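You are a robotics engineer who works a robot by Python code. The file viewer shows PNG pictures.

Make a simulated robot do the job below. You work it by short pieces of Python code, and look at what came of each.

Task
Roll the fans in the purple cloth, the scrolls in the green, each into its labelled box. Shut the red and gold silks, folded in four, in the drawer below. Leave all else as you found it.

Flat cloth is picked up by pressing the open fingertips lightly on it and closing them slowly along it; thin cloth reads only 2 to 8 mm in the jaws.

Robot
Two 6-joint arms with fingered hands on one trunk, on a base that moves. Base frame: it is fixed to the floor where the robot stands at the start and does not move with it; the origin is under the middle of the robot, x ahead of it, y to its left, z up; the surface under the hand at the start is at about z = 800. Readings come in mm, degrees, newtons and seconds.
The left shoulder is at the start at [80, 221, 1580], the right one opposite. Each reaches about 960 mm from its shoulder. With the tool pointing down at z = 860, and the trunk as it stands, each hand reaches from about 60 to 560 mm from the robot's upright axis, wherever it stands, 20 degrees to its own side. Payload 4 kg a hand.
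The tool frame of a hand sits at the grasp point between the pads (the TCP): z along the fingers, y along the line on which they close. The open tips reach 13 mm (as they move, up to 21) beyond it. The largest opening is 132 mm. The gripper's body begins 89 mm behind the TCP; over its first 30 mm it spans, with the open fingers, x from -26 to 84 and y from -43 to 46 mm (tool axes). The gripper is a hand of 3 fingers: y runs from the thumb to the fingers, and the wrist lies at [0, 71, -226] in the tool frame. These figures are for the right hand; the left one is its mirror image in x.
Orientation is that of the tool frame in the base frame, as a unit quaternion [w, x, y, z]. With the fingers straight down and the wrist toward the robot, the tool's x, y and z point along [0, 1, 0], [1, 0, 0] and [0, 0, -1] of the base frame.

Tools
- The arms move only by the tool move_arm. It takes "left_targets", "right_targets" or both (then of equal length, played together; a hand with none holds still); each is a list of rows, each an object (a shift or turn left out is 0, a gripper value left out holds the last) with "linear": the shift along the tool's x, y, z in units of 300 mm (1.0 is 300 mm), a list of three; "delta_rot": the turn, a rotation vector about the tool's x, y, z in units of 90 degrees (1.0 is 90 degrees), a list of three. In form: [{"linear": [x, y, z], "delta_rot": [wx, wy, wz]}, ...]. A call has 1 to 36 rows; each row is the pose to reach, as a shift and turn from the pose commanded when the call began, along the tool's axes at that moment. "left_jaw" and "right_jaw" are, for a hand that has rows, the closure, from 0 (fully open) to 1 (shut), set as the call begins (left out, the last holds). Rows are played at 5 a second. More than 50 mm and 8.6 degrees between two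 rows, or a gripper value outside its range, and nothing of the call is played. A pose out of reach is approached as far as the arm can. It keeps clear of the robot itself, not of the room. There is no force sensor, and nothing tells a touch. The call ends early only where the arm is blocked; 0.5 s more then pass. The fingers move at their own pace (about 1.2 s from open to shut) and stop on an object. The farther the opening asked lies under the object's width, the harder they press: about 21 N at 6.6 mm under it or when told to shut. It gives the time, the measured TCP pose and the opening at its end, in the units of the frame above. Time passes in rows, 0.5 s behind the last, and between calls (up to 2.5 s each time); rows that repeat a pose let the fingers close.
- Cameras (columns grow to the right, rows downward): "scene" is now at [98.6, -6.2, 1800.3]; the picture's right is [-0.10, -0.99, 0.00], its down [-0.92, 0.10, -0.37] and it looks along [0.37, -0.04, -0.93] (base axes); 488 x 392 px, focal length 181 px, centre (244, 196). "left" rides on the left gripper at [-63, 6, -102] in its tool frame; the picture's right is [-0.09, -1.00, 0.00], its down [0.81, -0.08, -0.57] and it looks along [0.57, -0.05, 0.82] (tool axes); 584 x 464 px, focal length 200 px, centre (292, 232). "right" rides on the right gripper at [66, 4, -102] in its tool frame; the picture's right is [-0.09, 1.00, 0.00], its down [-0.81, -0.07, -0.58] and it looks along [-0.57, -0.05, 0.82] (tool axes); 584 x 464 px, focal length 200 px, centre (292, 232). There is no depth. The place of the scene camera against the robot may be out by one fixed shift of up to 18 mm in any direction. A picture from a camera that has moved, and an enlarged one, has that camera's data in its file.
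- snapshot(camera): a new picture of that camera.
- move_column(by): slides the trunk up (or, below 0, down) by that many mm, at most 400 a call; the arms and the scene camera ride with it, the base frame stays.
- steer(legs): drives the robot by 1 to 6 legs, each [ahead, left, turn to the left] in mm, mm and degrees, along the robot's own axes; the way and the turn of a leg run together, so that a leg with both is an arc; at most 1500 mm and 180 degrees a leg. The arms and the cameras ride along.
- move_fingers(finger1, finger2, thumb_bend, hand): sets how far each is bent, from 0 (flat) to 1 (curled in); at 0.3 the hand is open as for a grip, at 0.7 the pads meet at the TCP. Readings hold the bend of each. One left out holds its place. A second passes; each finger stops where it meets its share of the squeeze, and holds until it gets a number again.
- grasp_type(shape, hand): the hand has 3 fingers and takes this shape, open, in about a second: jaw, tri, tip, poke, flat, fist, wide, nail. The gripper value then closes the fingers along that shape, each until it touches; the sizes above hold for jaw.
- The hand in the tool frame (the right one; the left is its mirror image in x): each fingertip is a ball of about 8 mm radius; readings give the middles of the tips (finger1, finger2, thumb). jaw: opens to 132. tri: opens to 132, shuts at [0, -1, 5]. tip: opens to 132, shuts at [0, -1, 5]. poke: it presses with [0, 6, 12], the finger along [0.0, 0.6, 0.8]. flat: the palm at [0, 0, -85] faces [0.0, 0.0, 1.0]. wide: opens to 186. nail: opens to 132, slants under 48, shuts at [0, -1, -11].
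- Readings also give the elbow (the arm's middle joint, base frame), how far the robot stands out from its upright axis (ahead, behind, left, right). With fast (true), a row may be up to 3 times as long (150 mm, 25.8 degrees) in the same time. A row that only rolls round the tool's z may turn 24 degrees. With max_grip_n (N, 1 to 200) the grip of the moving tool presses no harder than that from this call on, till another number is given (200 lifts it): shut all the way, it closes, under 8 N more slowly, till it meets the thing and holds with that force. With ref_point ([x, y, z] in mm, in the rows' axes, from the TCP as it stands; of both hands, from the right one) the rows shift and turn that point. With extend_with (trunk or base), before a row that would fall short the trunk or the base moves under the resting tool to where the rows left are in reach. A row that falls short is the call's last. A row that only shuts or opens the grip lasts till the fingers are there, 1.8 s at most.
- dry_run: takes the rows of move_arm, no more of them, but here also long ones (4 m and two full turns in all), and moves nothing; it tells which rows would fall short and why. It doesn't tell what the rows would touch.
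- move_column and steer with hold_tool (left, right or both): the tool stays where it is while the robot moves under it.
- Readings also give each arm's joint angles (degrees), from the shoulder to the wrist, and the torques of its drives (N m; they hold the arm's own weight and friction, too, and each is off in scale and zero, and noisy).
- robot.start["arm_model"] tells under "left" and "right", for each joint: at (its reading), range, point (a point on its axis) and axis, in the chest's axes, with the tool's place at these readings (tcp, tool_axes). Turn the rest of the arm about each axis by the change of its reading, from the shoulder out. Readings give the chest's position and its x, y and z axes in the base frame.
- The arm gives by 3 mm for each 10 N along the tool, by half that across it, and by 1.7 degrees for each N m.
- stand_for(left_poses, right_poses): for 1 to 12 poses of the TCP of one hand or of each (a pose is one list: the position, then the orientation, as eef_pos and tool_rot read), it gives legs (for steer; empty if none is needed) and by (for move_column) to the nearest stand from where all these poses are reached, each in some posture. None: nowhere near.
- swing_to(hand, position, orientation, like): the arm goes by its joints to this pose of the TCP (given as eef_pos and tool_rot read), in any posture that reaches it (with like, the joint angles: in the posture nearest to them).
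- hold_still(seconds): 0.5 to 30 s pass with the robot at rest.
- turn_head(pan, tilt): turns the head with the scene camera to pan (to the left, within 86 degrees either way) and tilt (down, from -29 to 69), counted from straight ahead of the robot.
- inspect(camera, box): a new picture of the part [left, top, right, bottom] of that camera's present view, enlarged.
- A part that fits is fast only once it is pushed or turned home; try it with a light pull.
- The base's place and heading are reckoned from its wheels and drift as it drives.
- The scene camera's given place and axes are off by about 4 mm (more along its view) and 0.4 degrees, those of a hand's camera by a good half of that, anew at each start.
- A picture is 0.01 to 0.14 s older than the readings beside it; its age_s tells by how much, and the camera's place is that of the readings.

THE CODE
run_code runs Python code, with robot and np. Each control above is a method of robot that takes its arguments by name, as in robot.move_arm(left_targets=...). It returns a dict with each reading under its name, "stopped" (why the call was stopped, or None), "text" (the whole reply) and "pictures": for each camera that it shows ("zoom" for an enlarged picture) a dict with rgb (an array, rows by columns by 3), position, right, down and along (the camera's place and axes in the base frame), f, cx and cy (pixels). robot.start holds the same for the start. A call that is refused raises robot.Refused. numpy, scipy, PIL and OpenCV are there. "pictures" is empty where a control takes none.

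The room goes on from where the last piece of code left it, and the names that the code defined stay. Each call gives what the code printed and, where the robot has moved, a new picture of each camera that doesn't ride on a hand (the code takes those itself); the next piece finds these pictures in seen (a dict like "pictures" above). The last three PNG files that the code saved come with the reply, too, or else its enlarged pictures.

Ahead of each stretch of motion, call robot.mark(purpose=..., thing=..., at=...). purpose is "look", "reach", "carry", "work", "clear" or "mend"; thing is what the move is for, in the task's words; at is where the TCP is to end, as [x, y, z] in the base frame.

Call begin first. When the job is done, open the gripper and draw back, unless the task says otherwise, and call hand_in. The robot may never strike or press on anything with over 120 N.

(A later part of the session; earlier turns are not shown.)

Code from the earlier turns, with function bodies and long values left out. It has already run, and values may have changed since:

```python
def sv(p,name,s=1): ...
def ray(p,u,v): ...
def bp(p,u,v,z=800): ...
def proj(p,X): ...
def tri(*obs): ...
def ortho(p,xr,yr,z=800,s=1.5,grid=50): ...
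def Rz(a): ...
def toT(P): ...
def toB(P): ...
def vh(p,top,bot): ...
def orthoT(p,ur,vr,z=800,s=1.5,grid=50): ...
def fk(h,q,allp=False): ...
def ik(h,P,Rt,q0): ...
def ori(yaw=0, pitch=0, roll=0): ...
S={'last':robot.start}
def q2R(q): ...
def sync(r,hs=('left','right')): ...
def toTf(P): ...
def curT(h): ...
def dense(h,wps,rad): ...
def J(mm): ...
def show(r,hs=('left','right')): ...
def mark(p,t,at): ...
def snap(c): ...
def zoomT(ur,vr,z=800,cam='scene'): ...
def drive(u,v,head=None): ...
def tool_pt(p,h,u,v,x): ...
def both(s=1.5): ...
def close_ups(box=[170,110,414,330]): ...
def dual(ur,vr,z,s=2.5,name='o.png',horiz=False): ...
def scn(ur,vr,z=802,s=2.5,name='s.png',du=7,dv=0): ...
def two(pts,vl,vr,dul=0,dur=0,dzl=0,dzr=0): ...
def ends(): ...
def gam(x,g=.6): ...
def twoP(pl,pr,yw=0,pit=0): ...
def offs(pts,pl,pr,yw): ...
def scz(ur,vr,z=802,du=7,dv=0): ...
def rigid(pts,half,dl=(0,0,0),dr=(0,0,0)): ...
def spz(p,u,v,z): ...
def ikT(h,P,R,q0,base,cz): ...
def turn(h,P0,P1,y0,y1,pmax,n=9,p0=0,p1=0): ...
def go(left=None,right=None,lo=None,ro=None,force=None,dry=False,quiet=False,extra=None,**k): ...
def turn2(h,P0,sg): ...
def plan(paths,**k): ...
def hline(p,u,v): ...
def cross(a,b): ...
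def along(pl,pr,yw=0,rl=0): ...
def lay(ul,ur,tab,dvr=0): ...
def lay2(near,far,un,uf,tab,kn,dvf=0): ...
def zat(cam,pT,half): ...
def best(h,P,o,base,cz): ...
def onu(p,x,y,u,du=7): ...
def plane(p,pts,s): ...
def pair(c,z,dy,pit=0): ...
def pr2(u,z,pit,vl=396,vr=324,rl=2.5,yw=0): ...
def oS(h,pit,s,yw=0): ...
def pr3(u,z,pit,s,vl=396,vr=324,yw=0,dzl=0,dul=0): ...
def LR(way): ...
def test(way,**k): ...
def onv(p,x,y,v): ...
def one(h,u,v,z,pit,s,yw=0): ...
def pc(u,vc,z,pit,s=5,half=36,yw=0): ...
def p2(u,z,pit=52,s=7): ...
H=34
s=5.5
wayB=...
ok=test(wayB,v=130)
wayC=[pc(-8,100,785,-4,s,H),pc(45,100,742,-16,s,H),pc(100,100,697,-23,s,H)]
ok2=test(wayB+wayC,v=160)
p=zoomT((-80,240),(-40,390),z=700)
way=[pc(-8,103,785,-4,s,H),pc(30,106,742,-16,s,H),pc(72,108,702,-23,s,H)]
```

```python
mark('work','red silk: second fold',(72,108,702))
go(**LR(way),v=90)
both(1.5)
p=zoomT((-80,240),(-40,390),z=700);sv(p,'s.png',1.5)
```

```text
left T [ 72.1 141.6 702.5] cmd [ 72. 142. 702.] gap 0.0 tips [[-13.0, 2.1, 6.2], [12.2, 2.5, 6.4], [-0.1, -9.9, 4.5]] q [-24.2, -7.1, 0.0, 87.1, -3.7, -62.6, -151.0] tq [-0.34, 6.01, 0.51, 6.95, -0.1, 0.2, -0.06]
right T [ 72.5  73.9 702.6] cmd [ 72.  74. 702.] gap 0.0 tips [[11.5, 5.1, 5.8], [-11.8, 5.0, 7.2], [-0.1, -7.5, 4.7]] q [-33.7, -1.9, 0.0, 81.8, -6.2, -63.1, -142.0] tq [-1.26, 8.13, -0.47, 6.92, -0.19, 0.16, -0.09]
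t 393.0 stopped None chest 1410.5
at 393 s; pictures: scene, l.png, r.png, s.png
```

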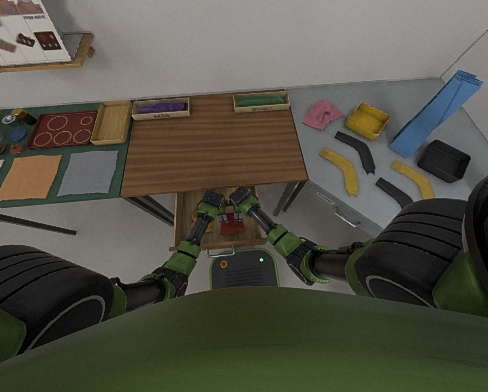

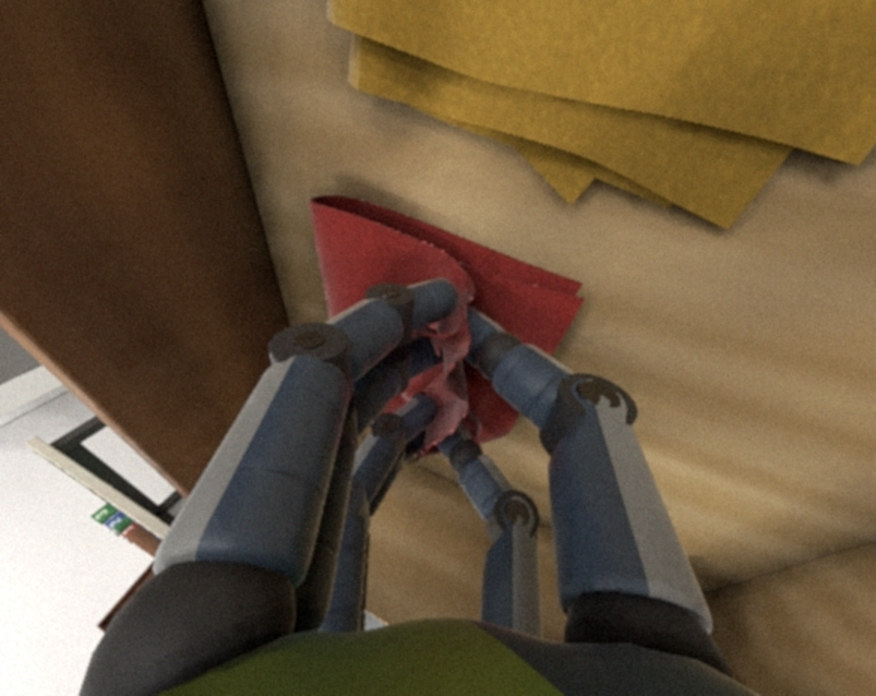

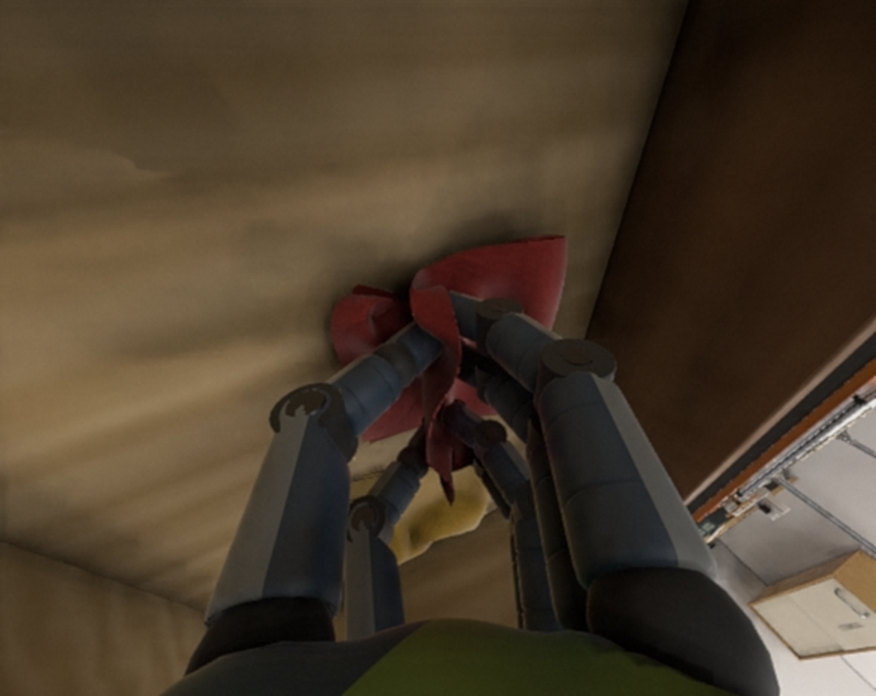

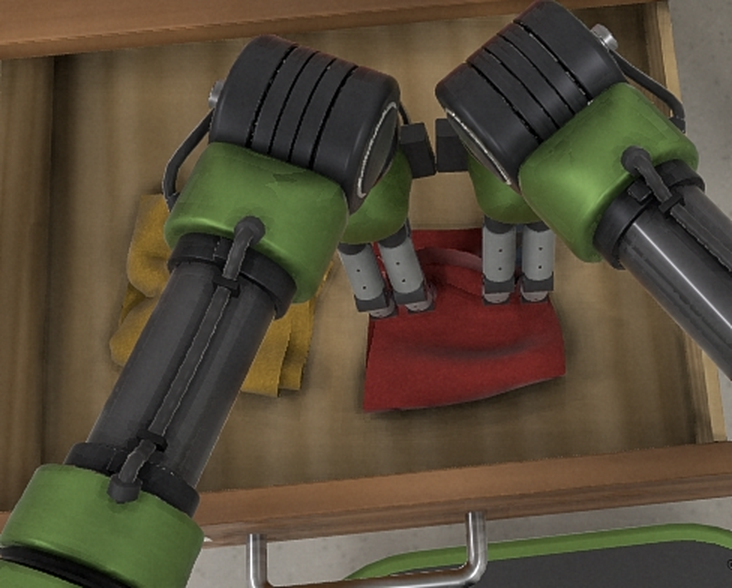

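```python
dual((-50,160),(0,220),676,3,horiz=True)
scn((-50,160),(0,220),z=680,s=3)
a=snap('left');b=snap('right')
for nm,px in (('fold',(312/1.5,199/1.5)),('hem1',(580/1.5,284/1.5)),('hem2',(583/1.5,297/1.5))):
    print(nm,[toT(bp(a,px,z)).round(0) if True else 0 for z in (675,682)])
for nm,px in (('fold',(566/1.5,236/1.5)),('hem',(355/1.5,287/1.5))):
    print(nm,[toT(bp(b,px,z)).round(0) for z in (675,682)])
```

```text
Traceback (most recent call last):
  File "code192", line 5, in <module>
    print(nm,[toT(bp(a,px,z)).round(0) if True else 0 for z in (675,682)])
                  ~~^^^^^^^^
  File "code3", line 8, in bp
    o,d=ray(p,u,v); return o+d*(z-o[2])/d[2]
        ~~~^^^^^^^
  File "code3", line 5, in ray
    d=np.array(p['along'])+np.array(p['right'])*(u-p['cx'])/p['f']+np.array(p['down'])*(v-p['cy'])/p['f']
                                                 ~^~~~~~~~
TypeError: unsupported operand type(s) for -: 'tuple' and 'float'
at 393 s; pictures: o.png, s.png
```

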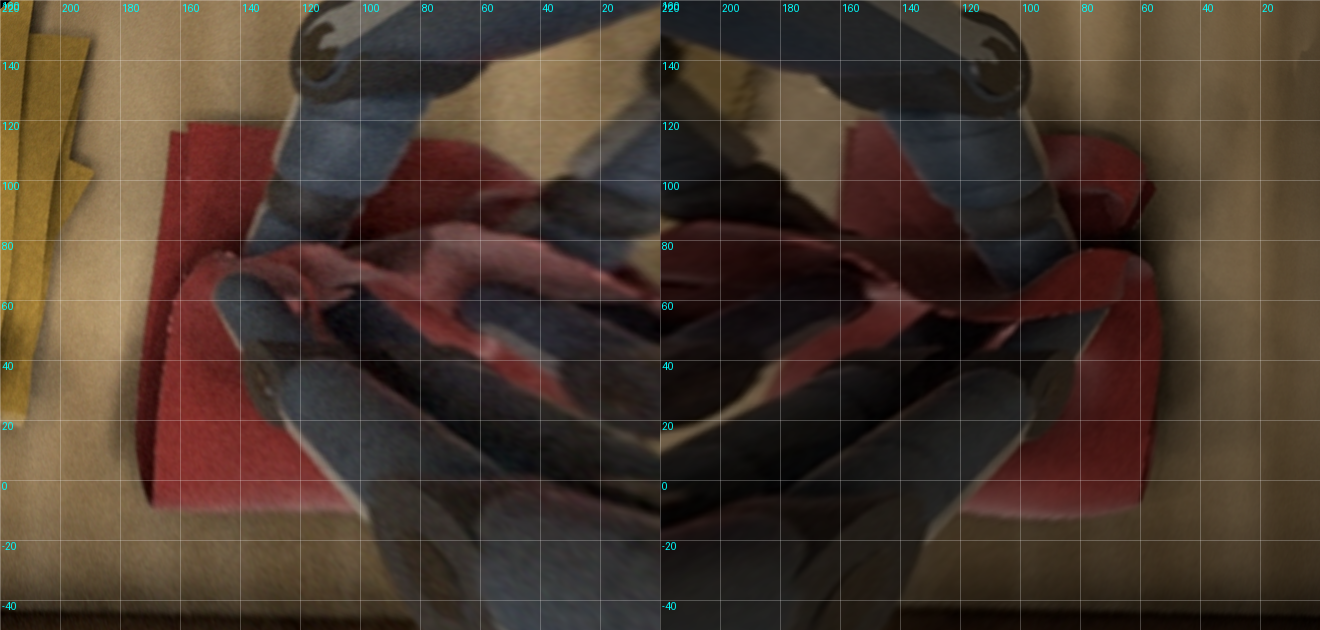

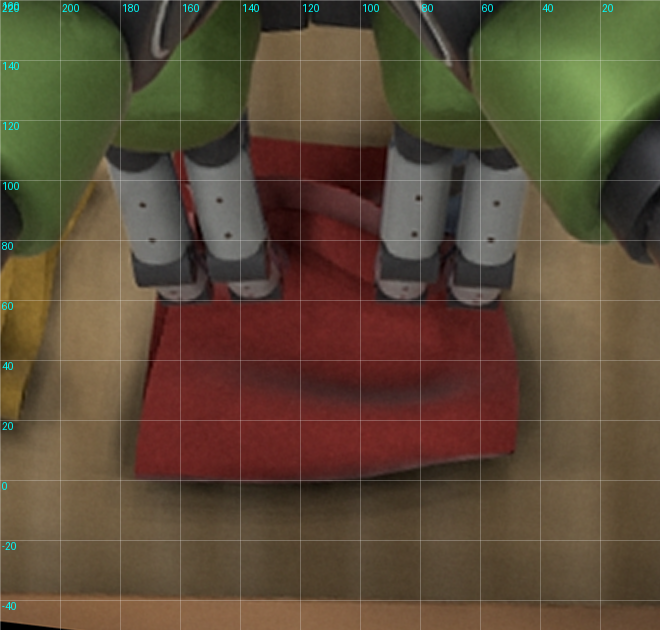

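```python
way=[pc(82,108,701,-18,s,H),pc(92,108,703,-12,s,H),pc(104,108,730,-6,s,H),pc(106,108,760,-4,s,H)]
if test(way,v=60):
    mark('clear','red silk',(106,108,760))
    go(**LR(way),lo=26,ro=26,force=200,v=60)
    both(1.5)
    scn((-50,160),(0,220),z=680,s=3)
```

```text
8 every row is in reach
left T [105.5 142.  760.5] cmd [106. 142. 760.] gap 27.0 tips [[-11.9, 21.2, 5.0], [11.1, 21.0, 5.1], [-0.3, -21.7, 3.8]] q [-27.6, -14.4, 0.0, 102.8, -14.8, -55.0, -144.7] tq [0.23, 4.85, 0.25, 7.19, -0.02, 0.29, -0.11]
right T [106.3  73.8 759.6] cmd [106.  74. 760.] gap 28.1 tips [[11.8, 20.7, 5.8], [-12.2, 21.4, 4.8], [-0.3, -22.0, 3.4]] q [-38.0, -8.9, 0.0, 97.7, -20.4, -57.9, -134.4] tq [-1.53, 6.95, -0.48, 7.31, -0.25, 0.28, -0.06]
t 395.2 stopped None chest 1410.5
at 395 s; pictures: scene, l.png, r.png, s.png
```

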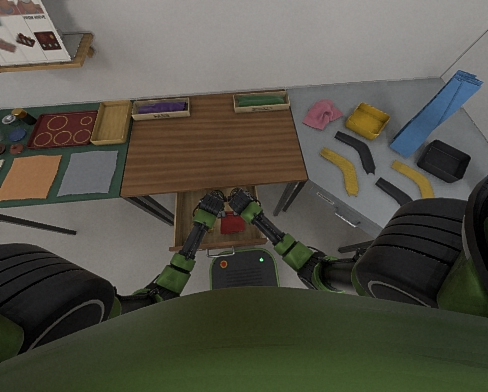

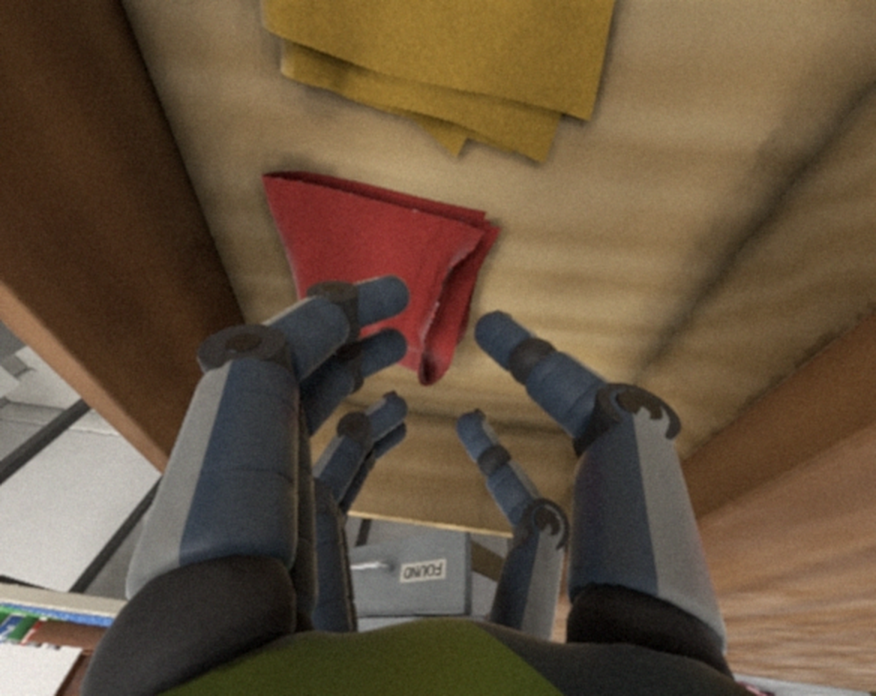

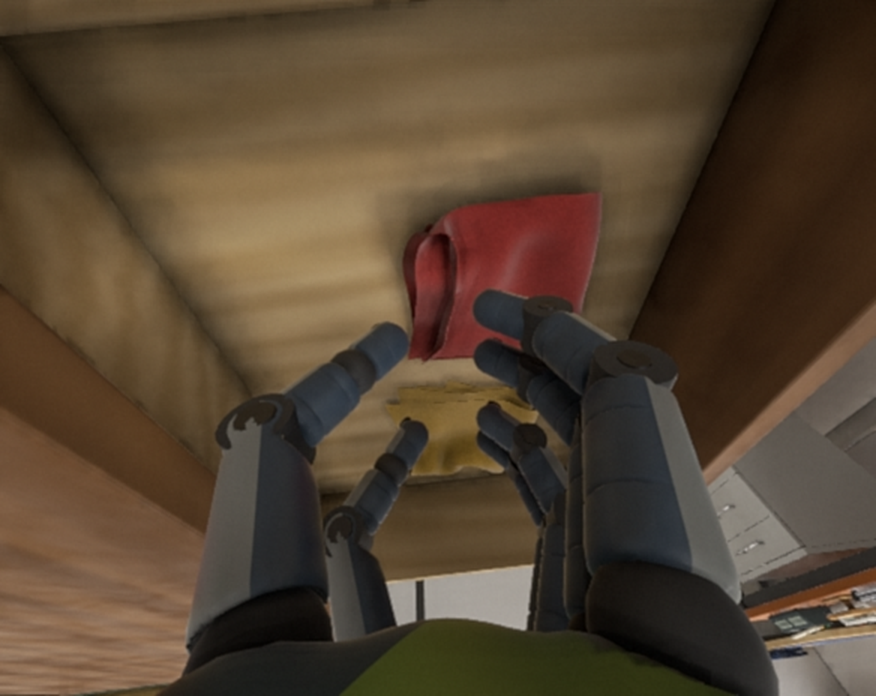

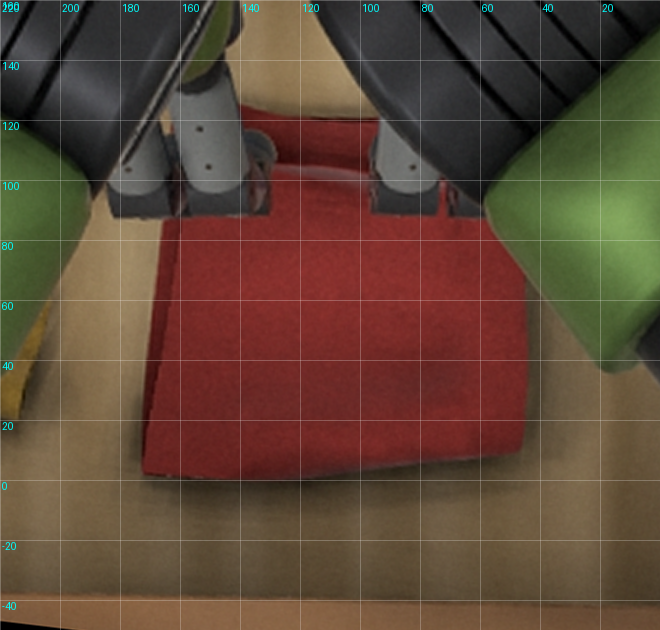

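```python
a=zat('left',(90,115,685),90);b=zat('right',(90,100,685),90)
sv(a,'l.png',1.3);sv(b,'r.png',1.3)
dual((-30,170),(20,220),678,3,horiz=True)
```

```text
at 395 s; pictures: l.png, r.png, o.png
```

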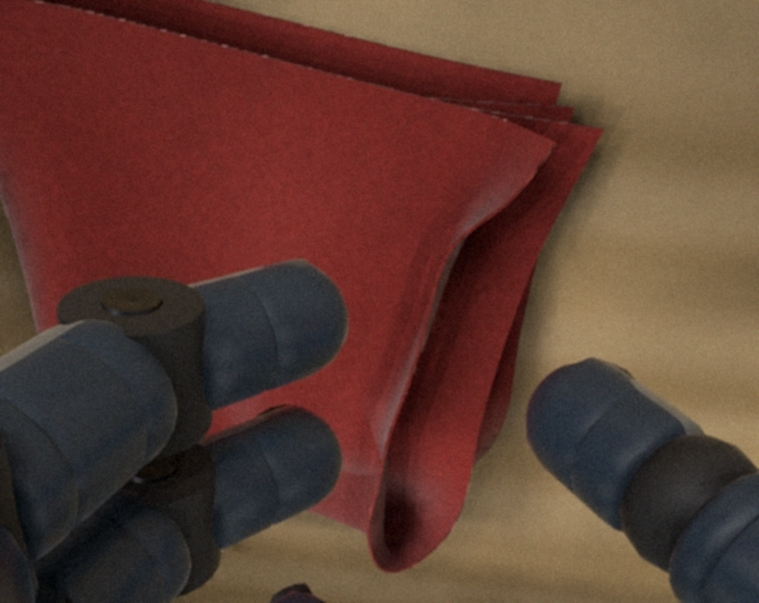

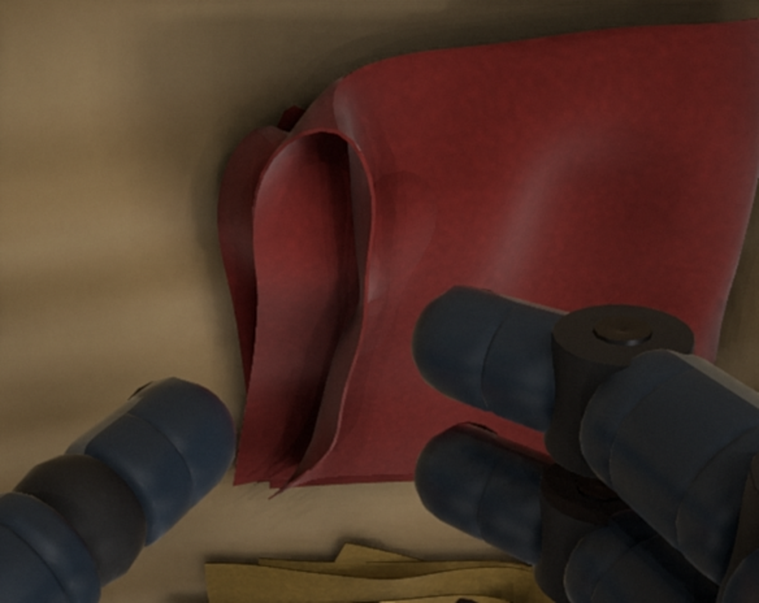

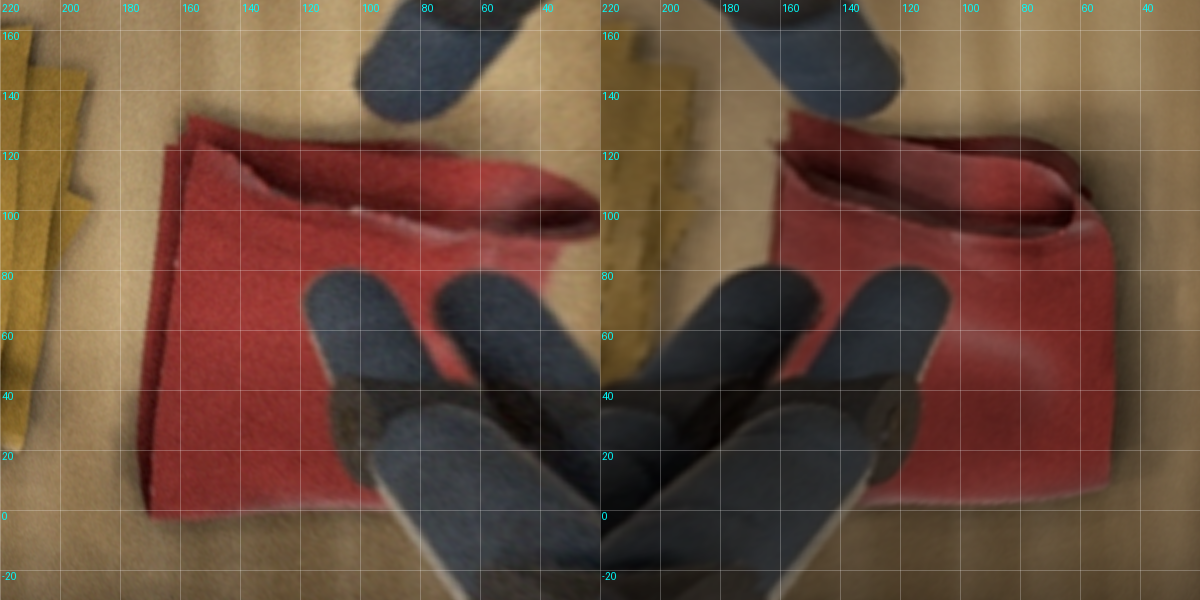

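```python
for nm,pa,pb in (('loop',(388,571),(325,129)),('topcorner',(556,146),(272,496)),('corner2',(603,128),(234,484))):
    try: print(nm,tri(a,pa[0]/1.3,pa[1]/1.3,b,pb[0]/1.3,pb[1]/1.3))
    except Exception as e: print(e)
```

```text
too many values to unpack (expected 3)
too many values to unpack (expected 3)
too many values to unpack (expected 3)
at 395 s; pictures: none, as the robot has not moved
```

```python
for nm,pa,pb in (('loop',(388,571),(325,129)),('topcorner',(556,146),(272,496)),('corner2',(603,128),(234,484)),('tophem',(385,440),(372,230))):
    X,e=tri((a,pa[0]/1.3,pa[1]/1.3),(b,pb[0]/1.3,pb[1]/1.3));print(nm,toT(X).round(0),e)
```

```text
loop [ 99.  50. 708.] [1.5, 1.5]
topcorner [123. 156. 686.] [0.1, 0.1]
corner2 [133. 158. 677.] [0.6, 0.6]
tophem [ 92.  79. 690.] [0.7, 0.7]
at 395 s; pictures: none, as the robot has not moved
```

```python
g=zat('right',(90,300,685),60);sv(g,'r.png',1.3)
gl=snap('left');sv(gl,'l.png',1.5)
p=zoomT((-20,200),(20,380),z=680);sv(p,'s.png',1.5)
```

```text
at 395 s; pictures: r.png, l.png, s.png
```

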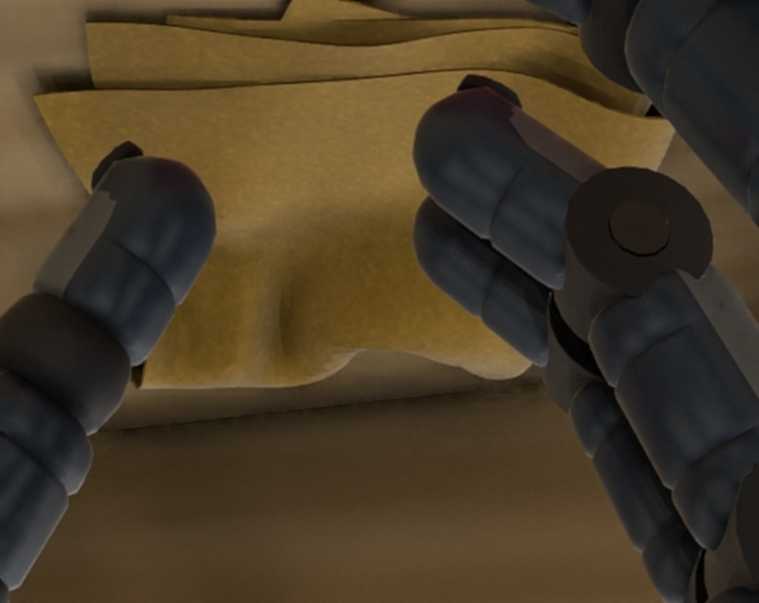

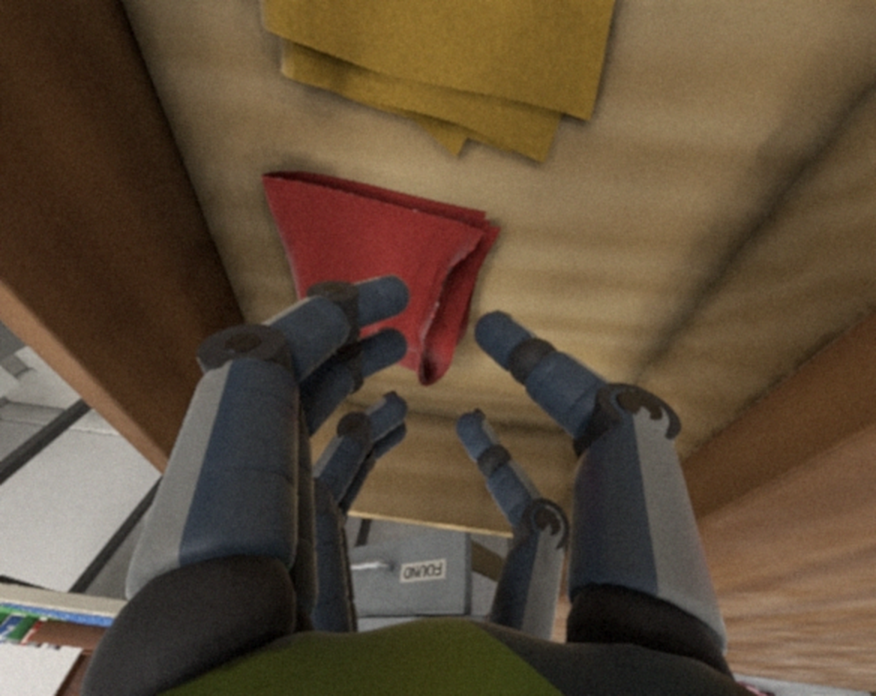

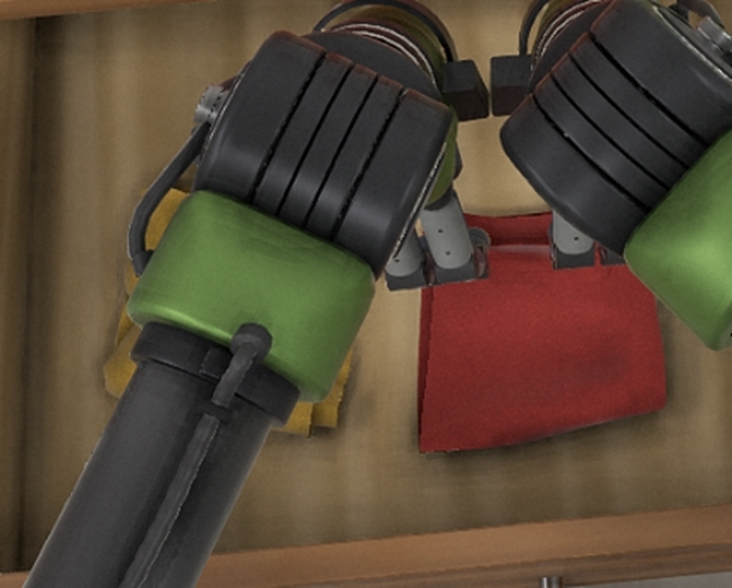

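```python
for px in ((200,387),(290,387),(370,349),(505,380)):
    print(px,[onv(g,px[0]/1.3,px[1]/1.3,v) for v in (315,325,335)])
```

```text
(200, 387) [array([140.5, 315. , 693.4]), array([141.5, 325. , 688.3]), array([142.5, 335. , 683.3])]
(290, 387) [array([117.1, 315. , 696.3]), array([117.4, 325. , 691.3]), array([117.7, 335. , 686.4])]
(370, 349) [array([ 95.1, 315. , 688.7]), array([ 94.7, 325. , 683.5]), array([ 94.3, 335. , 678.3])]
(505, 380) [array([ 62.2, 315. , 701.3]), array([ 60.8, 325. , 696.5]), array([ 59.3, 335. , 691.7])]
at 395 s; pictures: none, as the robot has not moved
```

```python
for h in ('left','right'): print(robot.start['arm_model'][h]['range'])
def fp(h,u,v,z,pit,yw=0,ty=74,tz=5):
    # TCP pose that puts the fingertip centres at (u,v,z)
    R_=oS(h,pit,0,yw);return (tuple(np.array([u,v,z])-R_@[0,ty,tz]),R_)
for h,v in (('left',168),('right',150)):
    for p0,p1 in ((40,60),(55,60)):
        q=np.array(S['last'][h+'_joint angles']) if h+'_joint angles' in S['last'] else None
        print(h,p0,p1)
        for u,z,pit in ((-125,800,30),(-125,692,p0),(-30,692,(2*p0+p1)/3),(80,692,p1),(185,692,p1)):
            P,R_=fp(h,u,v,z,pit)
            res=ikT(h,P,R_,q,(-279,80),1410)
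            print('  ',u,z,round(pit),np.round(P),res)
            q=res[0] if isinstance(res,tuple) else res
```

```text
[[-107.0, 107.0], [-66.0, 124.0], [0.0, 0.0], [2.0, 147.0], [-164.0, 164.0], [-115.0, 115.0], [-172.0, 172.0]]
[[-107.0, 107.0], [-66.0, 124.0], [0.0, 0.0], [2.0, 147.0], [-164.0, 164.0], [-115.0, 115.0], [-172.0, 172.0]]
left 40 60
   -125 800 30 [-63. 168. 841.] (array([-105.,  -37.,    0.,  119.,  -67., -101.,  -77.]), 0.0)
   -125 692 40 [-72. 168. 743.] (array([-107.,  -28.,    0.,   92.,  -71., -100.,  -61.]), 25.4)
   -30 692 47 [ 17. 168. 749.] (array([-88., -28.,   0.,  87., -88., -86., -59.]), 0.0)
   80 692 60 [113. 168. 759.] (array([ -58.,  -20.,    0.,   73., -118.,  -72.,  -46.]), 0.0)
   185 692 60 [218. 168. 759.] (array([ -35.,  -10.,    0.,   66., -136.,  -56.,  -35.]), 0.0)
left 55 60
   -125 800 30 [-63. 168. 841.] (array([-105.,  -37.,    0.,  119.,  -67., -101.,  -77.]), 0.0)
   -125 692 55 [-87. 168. 755.] (array([-107.,  -22.,    0.,   81.,  -81., -108.,  -59.]), 63.9)
   -30 692 57 [  6. 168. 757.] (array([ -99.,  -24.,    0.,   78.,  -90., -101.,  -55.]), 0.0)
   80 692 60 [113. 168. 759.] (array([ -58.,  -20.,    0.,   73., -118.,  -72.,  -46.]), 0.0)
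   185 692 60 [218. 168. 759.] (array([ -35.,  -10.,    0.,   66., -136.,  -56.,  -35.]), 0.0)
right 40 60
   -125 800 30 [-63. 150. 841.] (array([-97., -13.,   0., 104., -70., -97., -88.]), 0.0)
   -125 692 40 [-72. 150. 743.] (array([-104.,   -6.,    0.,   75.,  -75.,  -99.,  -66.]), 0.0)
   -30 692 47 [ 17. 150. 749.] (array([-89.,  -6.,   0.,  71., -87., -88., -65.]), 0.0)
   80 692 60 [113. 150. 759.] (array([ -74.,    1.,    0.,   54., -107.,  -83.,  -53.]), 0.0)
   185 692 60 [218. 150. 759.] (array([ -57.,    9.,    0.,   44., -119.,  -71.,  -45.]), 0.0)
right 55 60
   -125 800 30 [-63. 150. 841.] (array([-97., -13.,   0., 104., -70., -97., -88.]), 0.0)
   -125 692 55 [-87. 150. 755.] (array([-107.,   -0.,    0.,   60.,  -84., -107.,  -60.]), 20.3)
   -30 692 57 [  6. 150. 757.] (array([-94.,  -3.,   0.,  61., -93., -97., -59.]), 0.0)
   80 692 60 [113. 150. 759.] (array([ -74.,    1.,    0.,   54., -107.,  -83.,  -53.]), 0.0)
   185 692 60 [218. 150. 759.] (array([ -57.,    9.,    0.,   44., -119.,  -71.,  -45.]), 0.0)
at 395 s; pictures: none, as the robot has not moved
```

```python
R_=[one('right',97,70,722,0,s),one('right',110,70,699,0,s),one('right',112,70,697,0,s),one('right',114,70,730,2,s),one('right',96,74,785,6,s)]
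L_=[one('left',98,165,805,-2,s),one('left',82,195,845,0,s),one('left',72,215,870,2,s),one('left',62,235,900,4,s),one('left',55,248,930,6,s)]
r=go(left=L_,right=R_,v=110,rad=8,dry=True)
if 'every row' in r['text']:
    mark('work','red silk: pat the raised corner flat',(112,70,697))
    go(left=L_,right=R_,v=110,rad=8)
    a=zat('left',(70,110,685),70);b=zat('right',(70,100,685),90)
    sv(a,'l.png',1.3);sv(b,'r.png',1.3)
    p=zoomT((-60,200),(0,380),z=680);sv(p,'s.png',1.5)
```

```text
12 rows every row is in reach
left fingertips at the last pose, as now bent (base frame): [[106.0, 239.0, 922.0], [99.0, 216.0, 924.0], [144.0, 215.0, 929.0]]
right fingertips at the last pose, as now bent (base frame): [[90.0, 38.0, 777.0], [97.0, 61.0, 779.0], [135.0, 37.0, 783.0]]
left T [ 54.2 247.7 930.3] cmd [ 55. 248. 930.] gap 27.0 tips [[-11.9, 21.2, 5.0], [11.1, 21.0, 5.1], [-0.3, -21.7, 3.8]] q [-10.1, -33.6, 0.0, 141.5, -4.1, -61.7, -167.2] tq [0.15, -1.72, 0.27, 7.5, 0.09, 0.57, -0.07]
right T [ 96.5  73.7 785.2] cmd [ 96.  74. 785.] gap 28.1 tips [[11.8, 20.7, 5.8], [-12.2, 21.4, 4.8], [-0.3, -22.0, 3.4]] q [-43.9, -14.6, 0.0, 104.8, -32.2, -55.1, -124.8] tq [-1.82, 5.56, -0.39, 7.58, -0.36, 0.27, -0.09]
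t 398.0 stopped None chest 1410.5
at 398 s; pictures: scene, l.png, r.png, s.png
```

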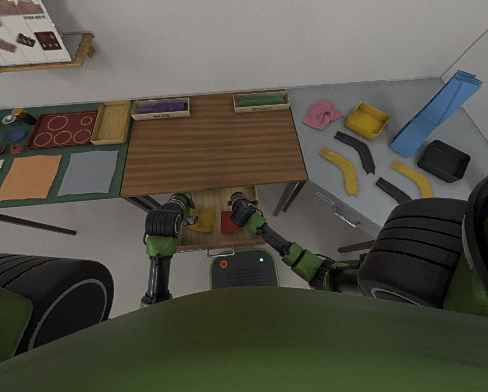

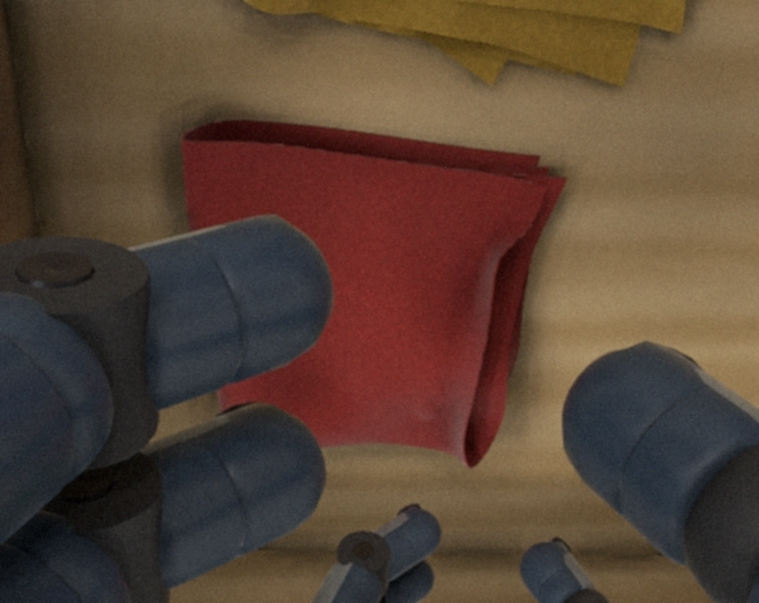

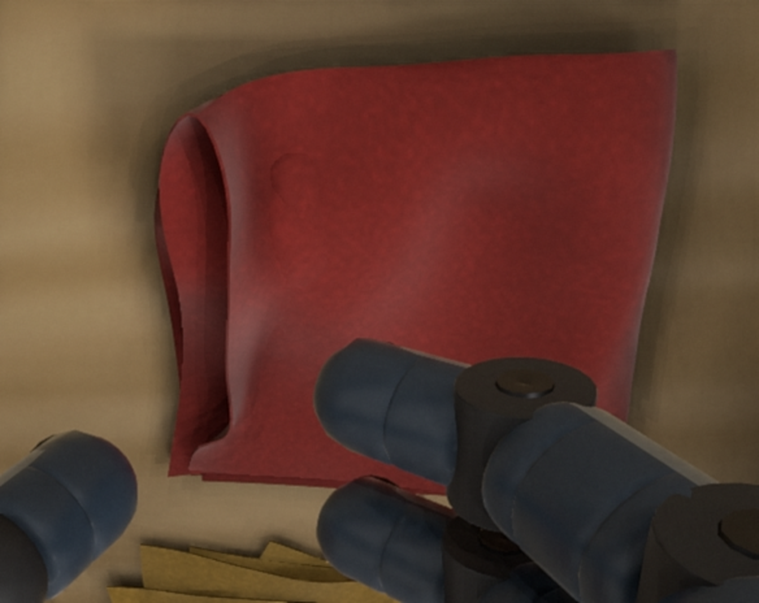

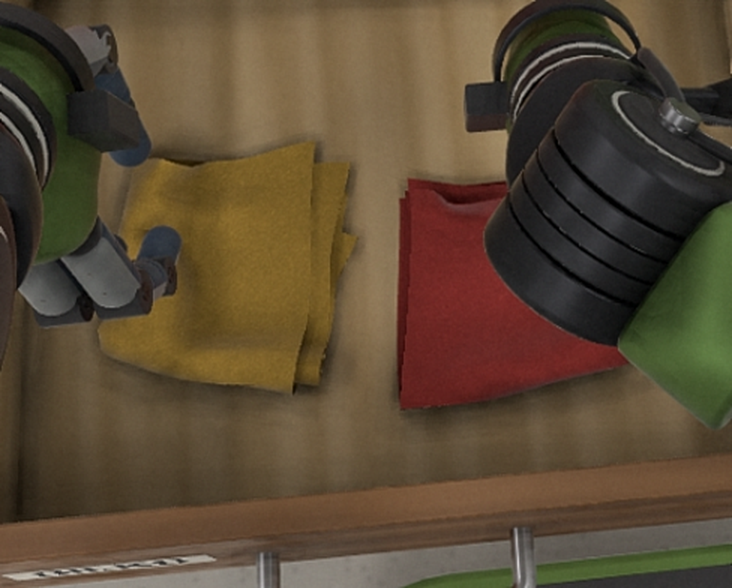

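```python
for nm,pa,pb in (('loop',(472,466),(190,114)),('topcorner',(549,185),(189,471)),('corner2',(566,178),(169,475)),('foldfree',(183,138),(640,440))):
    X,e=tri((a,pa[0]/1.3,pa[1]/1.3),(b,pb[0]/1.3,pb[1]/1.3));print(nm,toT(X).round(0),e)
both(1.5)
dual((-40,200),(10,380),680,1.8,horiz=True)
```

```text
loop [109.  48. 702.] [0.7, 0.7]
topcorner [126. 157. 679.] [0.1, 0.1]
corner2 [132. 159. 678.] [0.3, 0.3]
foldfree [ -4. 160. 664.] [5.0, 5.0]
at 398 s; pictures: l.png, r.png, o.png
```

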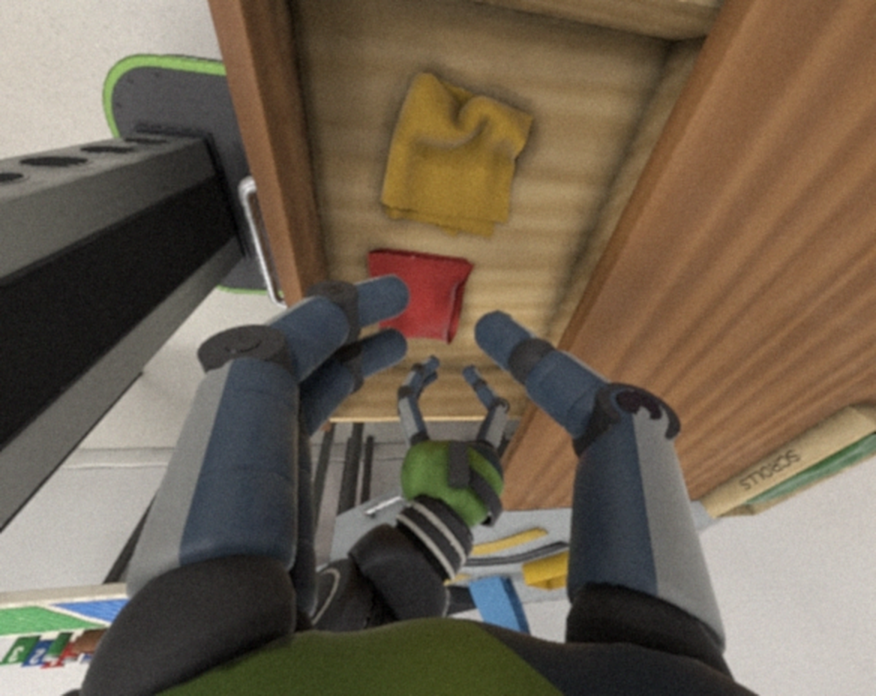

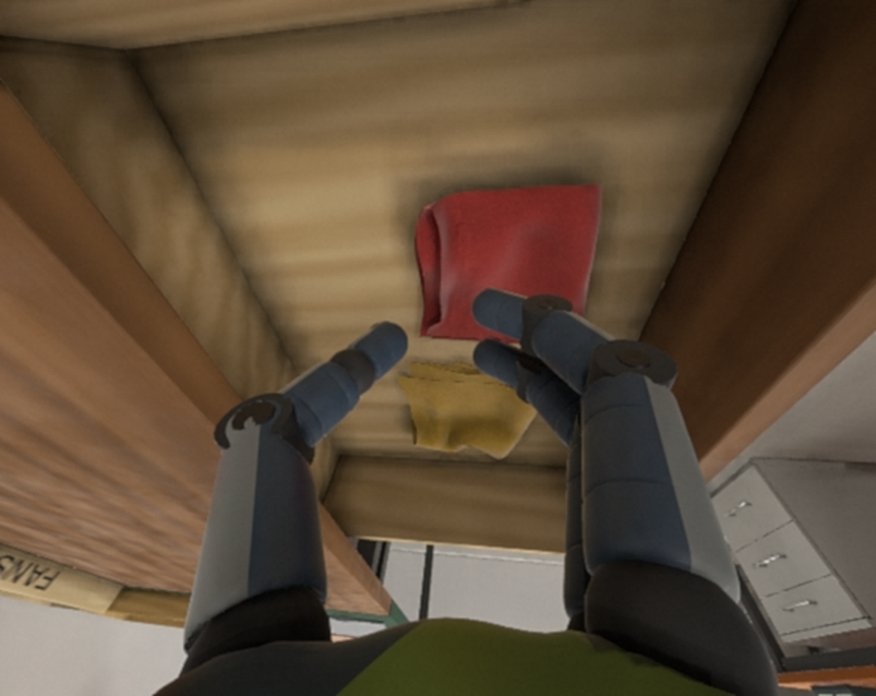

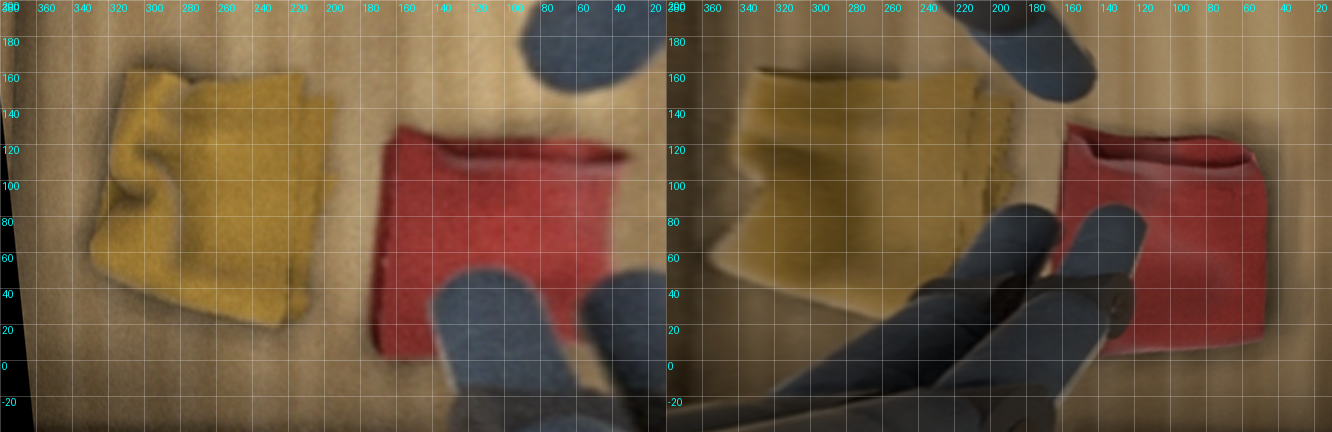

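```python
a=zat('left',(90,262,680),70);b=zat('right',(95,235,680),60)
sv(a,'l.png',1.6);sv(b,'r.png',1.6)
pp=scn((-10,190),(170,370),z=678,s=4)
```

```text
at 398 s; pictures: l.png, r.png, s.png
```

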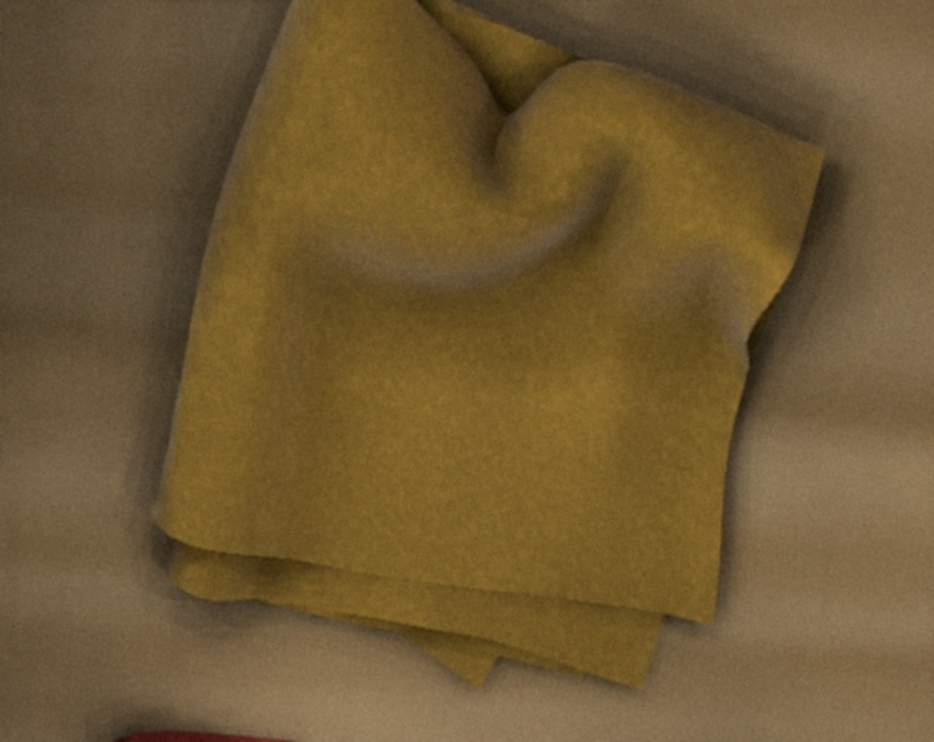

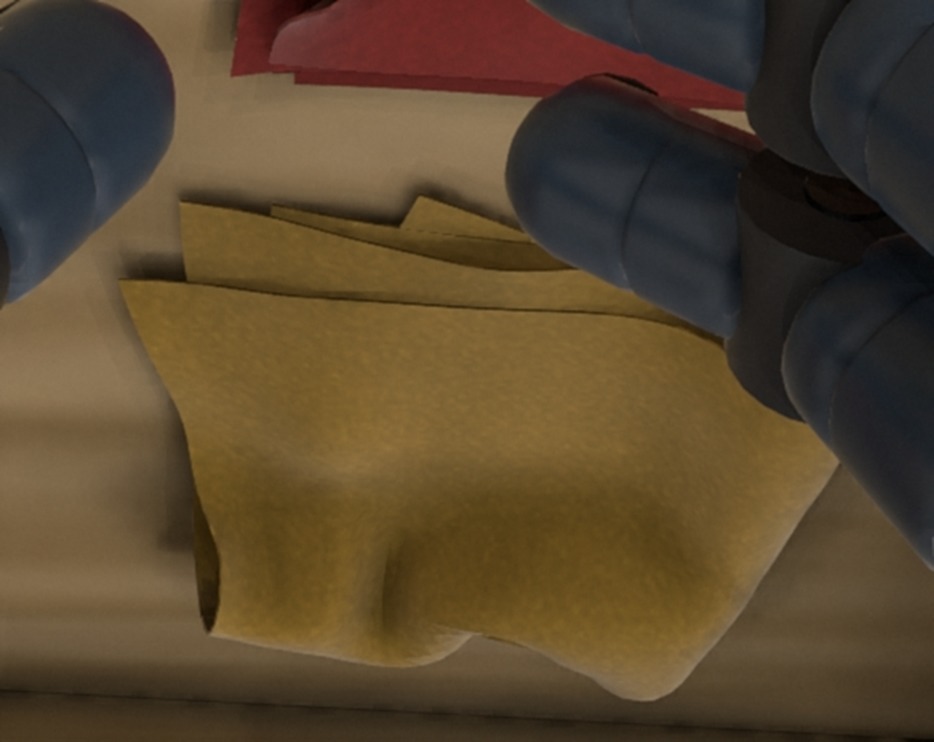

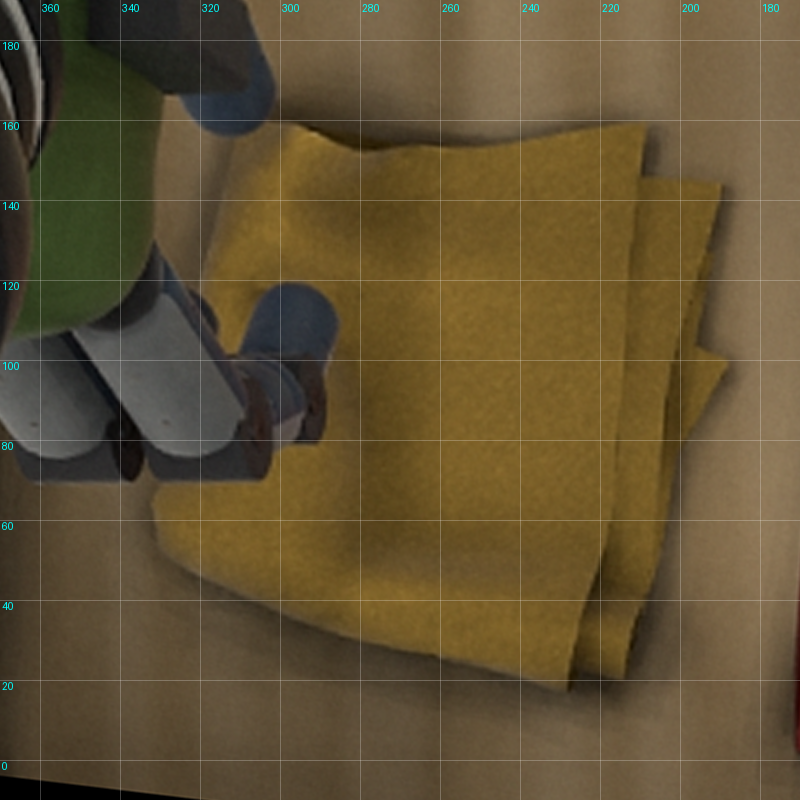

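```python
L_=[one('left',100,238,800,9,0),one('left',108,236,720,10,0),one('left',108,236,692.3,10,0)]
r=go(left=L_+[one('left',74,236,692.3,10,0),one('left',72,236,780,10,0)],v=180,rad=8,dry=True)
q=np.array(S['last']['left_joint angles'])
for P,R_ in L_+[one('left',74,236,692.3,10,0)]: print(ikT('left',P,R_,q,(-279,80),1410))
for nm,pa,pb in (('B1',(713,623),(120,281)),('B2',(643,687),(181,202)),('A2',(585,673),(273,206)),('A1',(480,684),(419,196)),('spine',(822,150),(212,633)),('foldB',(158,520),(838,462))):
    X,e=tri((a,pa[0]/1.6,pa[1]/1.6),(b,pb[0]/1.6,pb[1]/1.6));print(nm,toT(X).round(0),e)
```

```text
13 rows every row is in reach
left fingertips at the last pose, as now bent (base frame): [[120.0, 223.0, 772.0], [113.0, 200.0, 772.0], [157.0, 199.0, 780.0]]
(array([ -18.,  -27.,    0.,  115.,  -20.,  -43., -153.]), 0.0)
(array([ -18.,  -23.,    0.,   99.,  -28.,  -30., -144.]), 0.0)
(array([ -18.,  -21.,    0.,   93.,  -32.,  -26., -139.]), 0.0)
(array([ -21.,  -26.,    0.,   95.,  -38.,  -27., -131.]), 0.0)
B1 [162. 210. 677.] [0.1, 0.1]
B2 [147. 192. 675.] [0.1, 0.1]
A2 [131. 194. 674.] [0.1, 0.1]
A1 [103. 190. 675.] [0.4, 0.4]
spine [156. 310. 693.] [0.1, 0.1]
foldB [ 25. 233. 700.] [4.3, 4.3]
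at 398 s; pictures: scene
```

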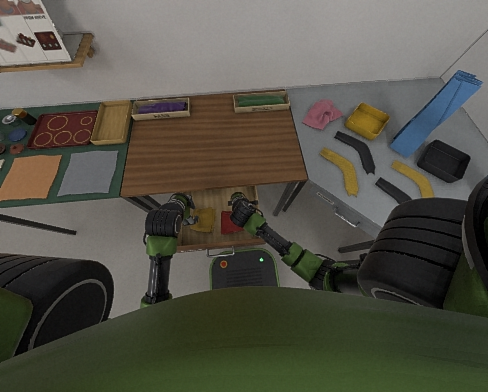

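```python
mark('mend','gold silk: even out the second fold',(88,236,692))
go(left=L_[:2]+[one('left',108,236,702,10,0)],v=200,rad=25,quiet=True)
go(left=[one('left',107,236,692.3,10,0),one('left',88,236,692.3,10,0)],v=35,rad=3)
b=zat('right',(85,235,680),65);sv(b,'r.png',1.5)
a=snap('left');sv(a,'l.png',1.5)
pp=scn((-10,190),(170,370),z=678,s=4)
```

```text
left T [ 88.  236.2 692.8] cmd [ 88.  236.  692.3] gap 27.0 tips [[-11.9, 21.2, 5.0], [11.1, 21.0, 5.1], [-0.3, -21.7, 3.8]] q [-19.0, -24.5, 0.0, 94.9, -35.8, -26.8, -134.1] tq [-0.4, -0.3, 0.6, 6.95, -0.21, 0.37, -0.01]
t 401.4 stopped None chest 1410.5
at 401 s; pictures: scene, r.png, l.png, s.png
```

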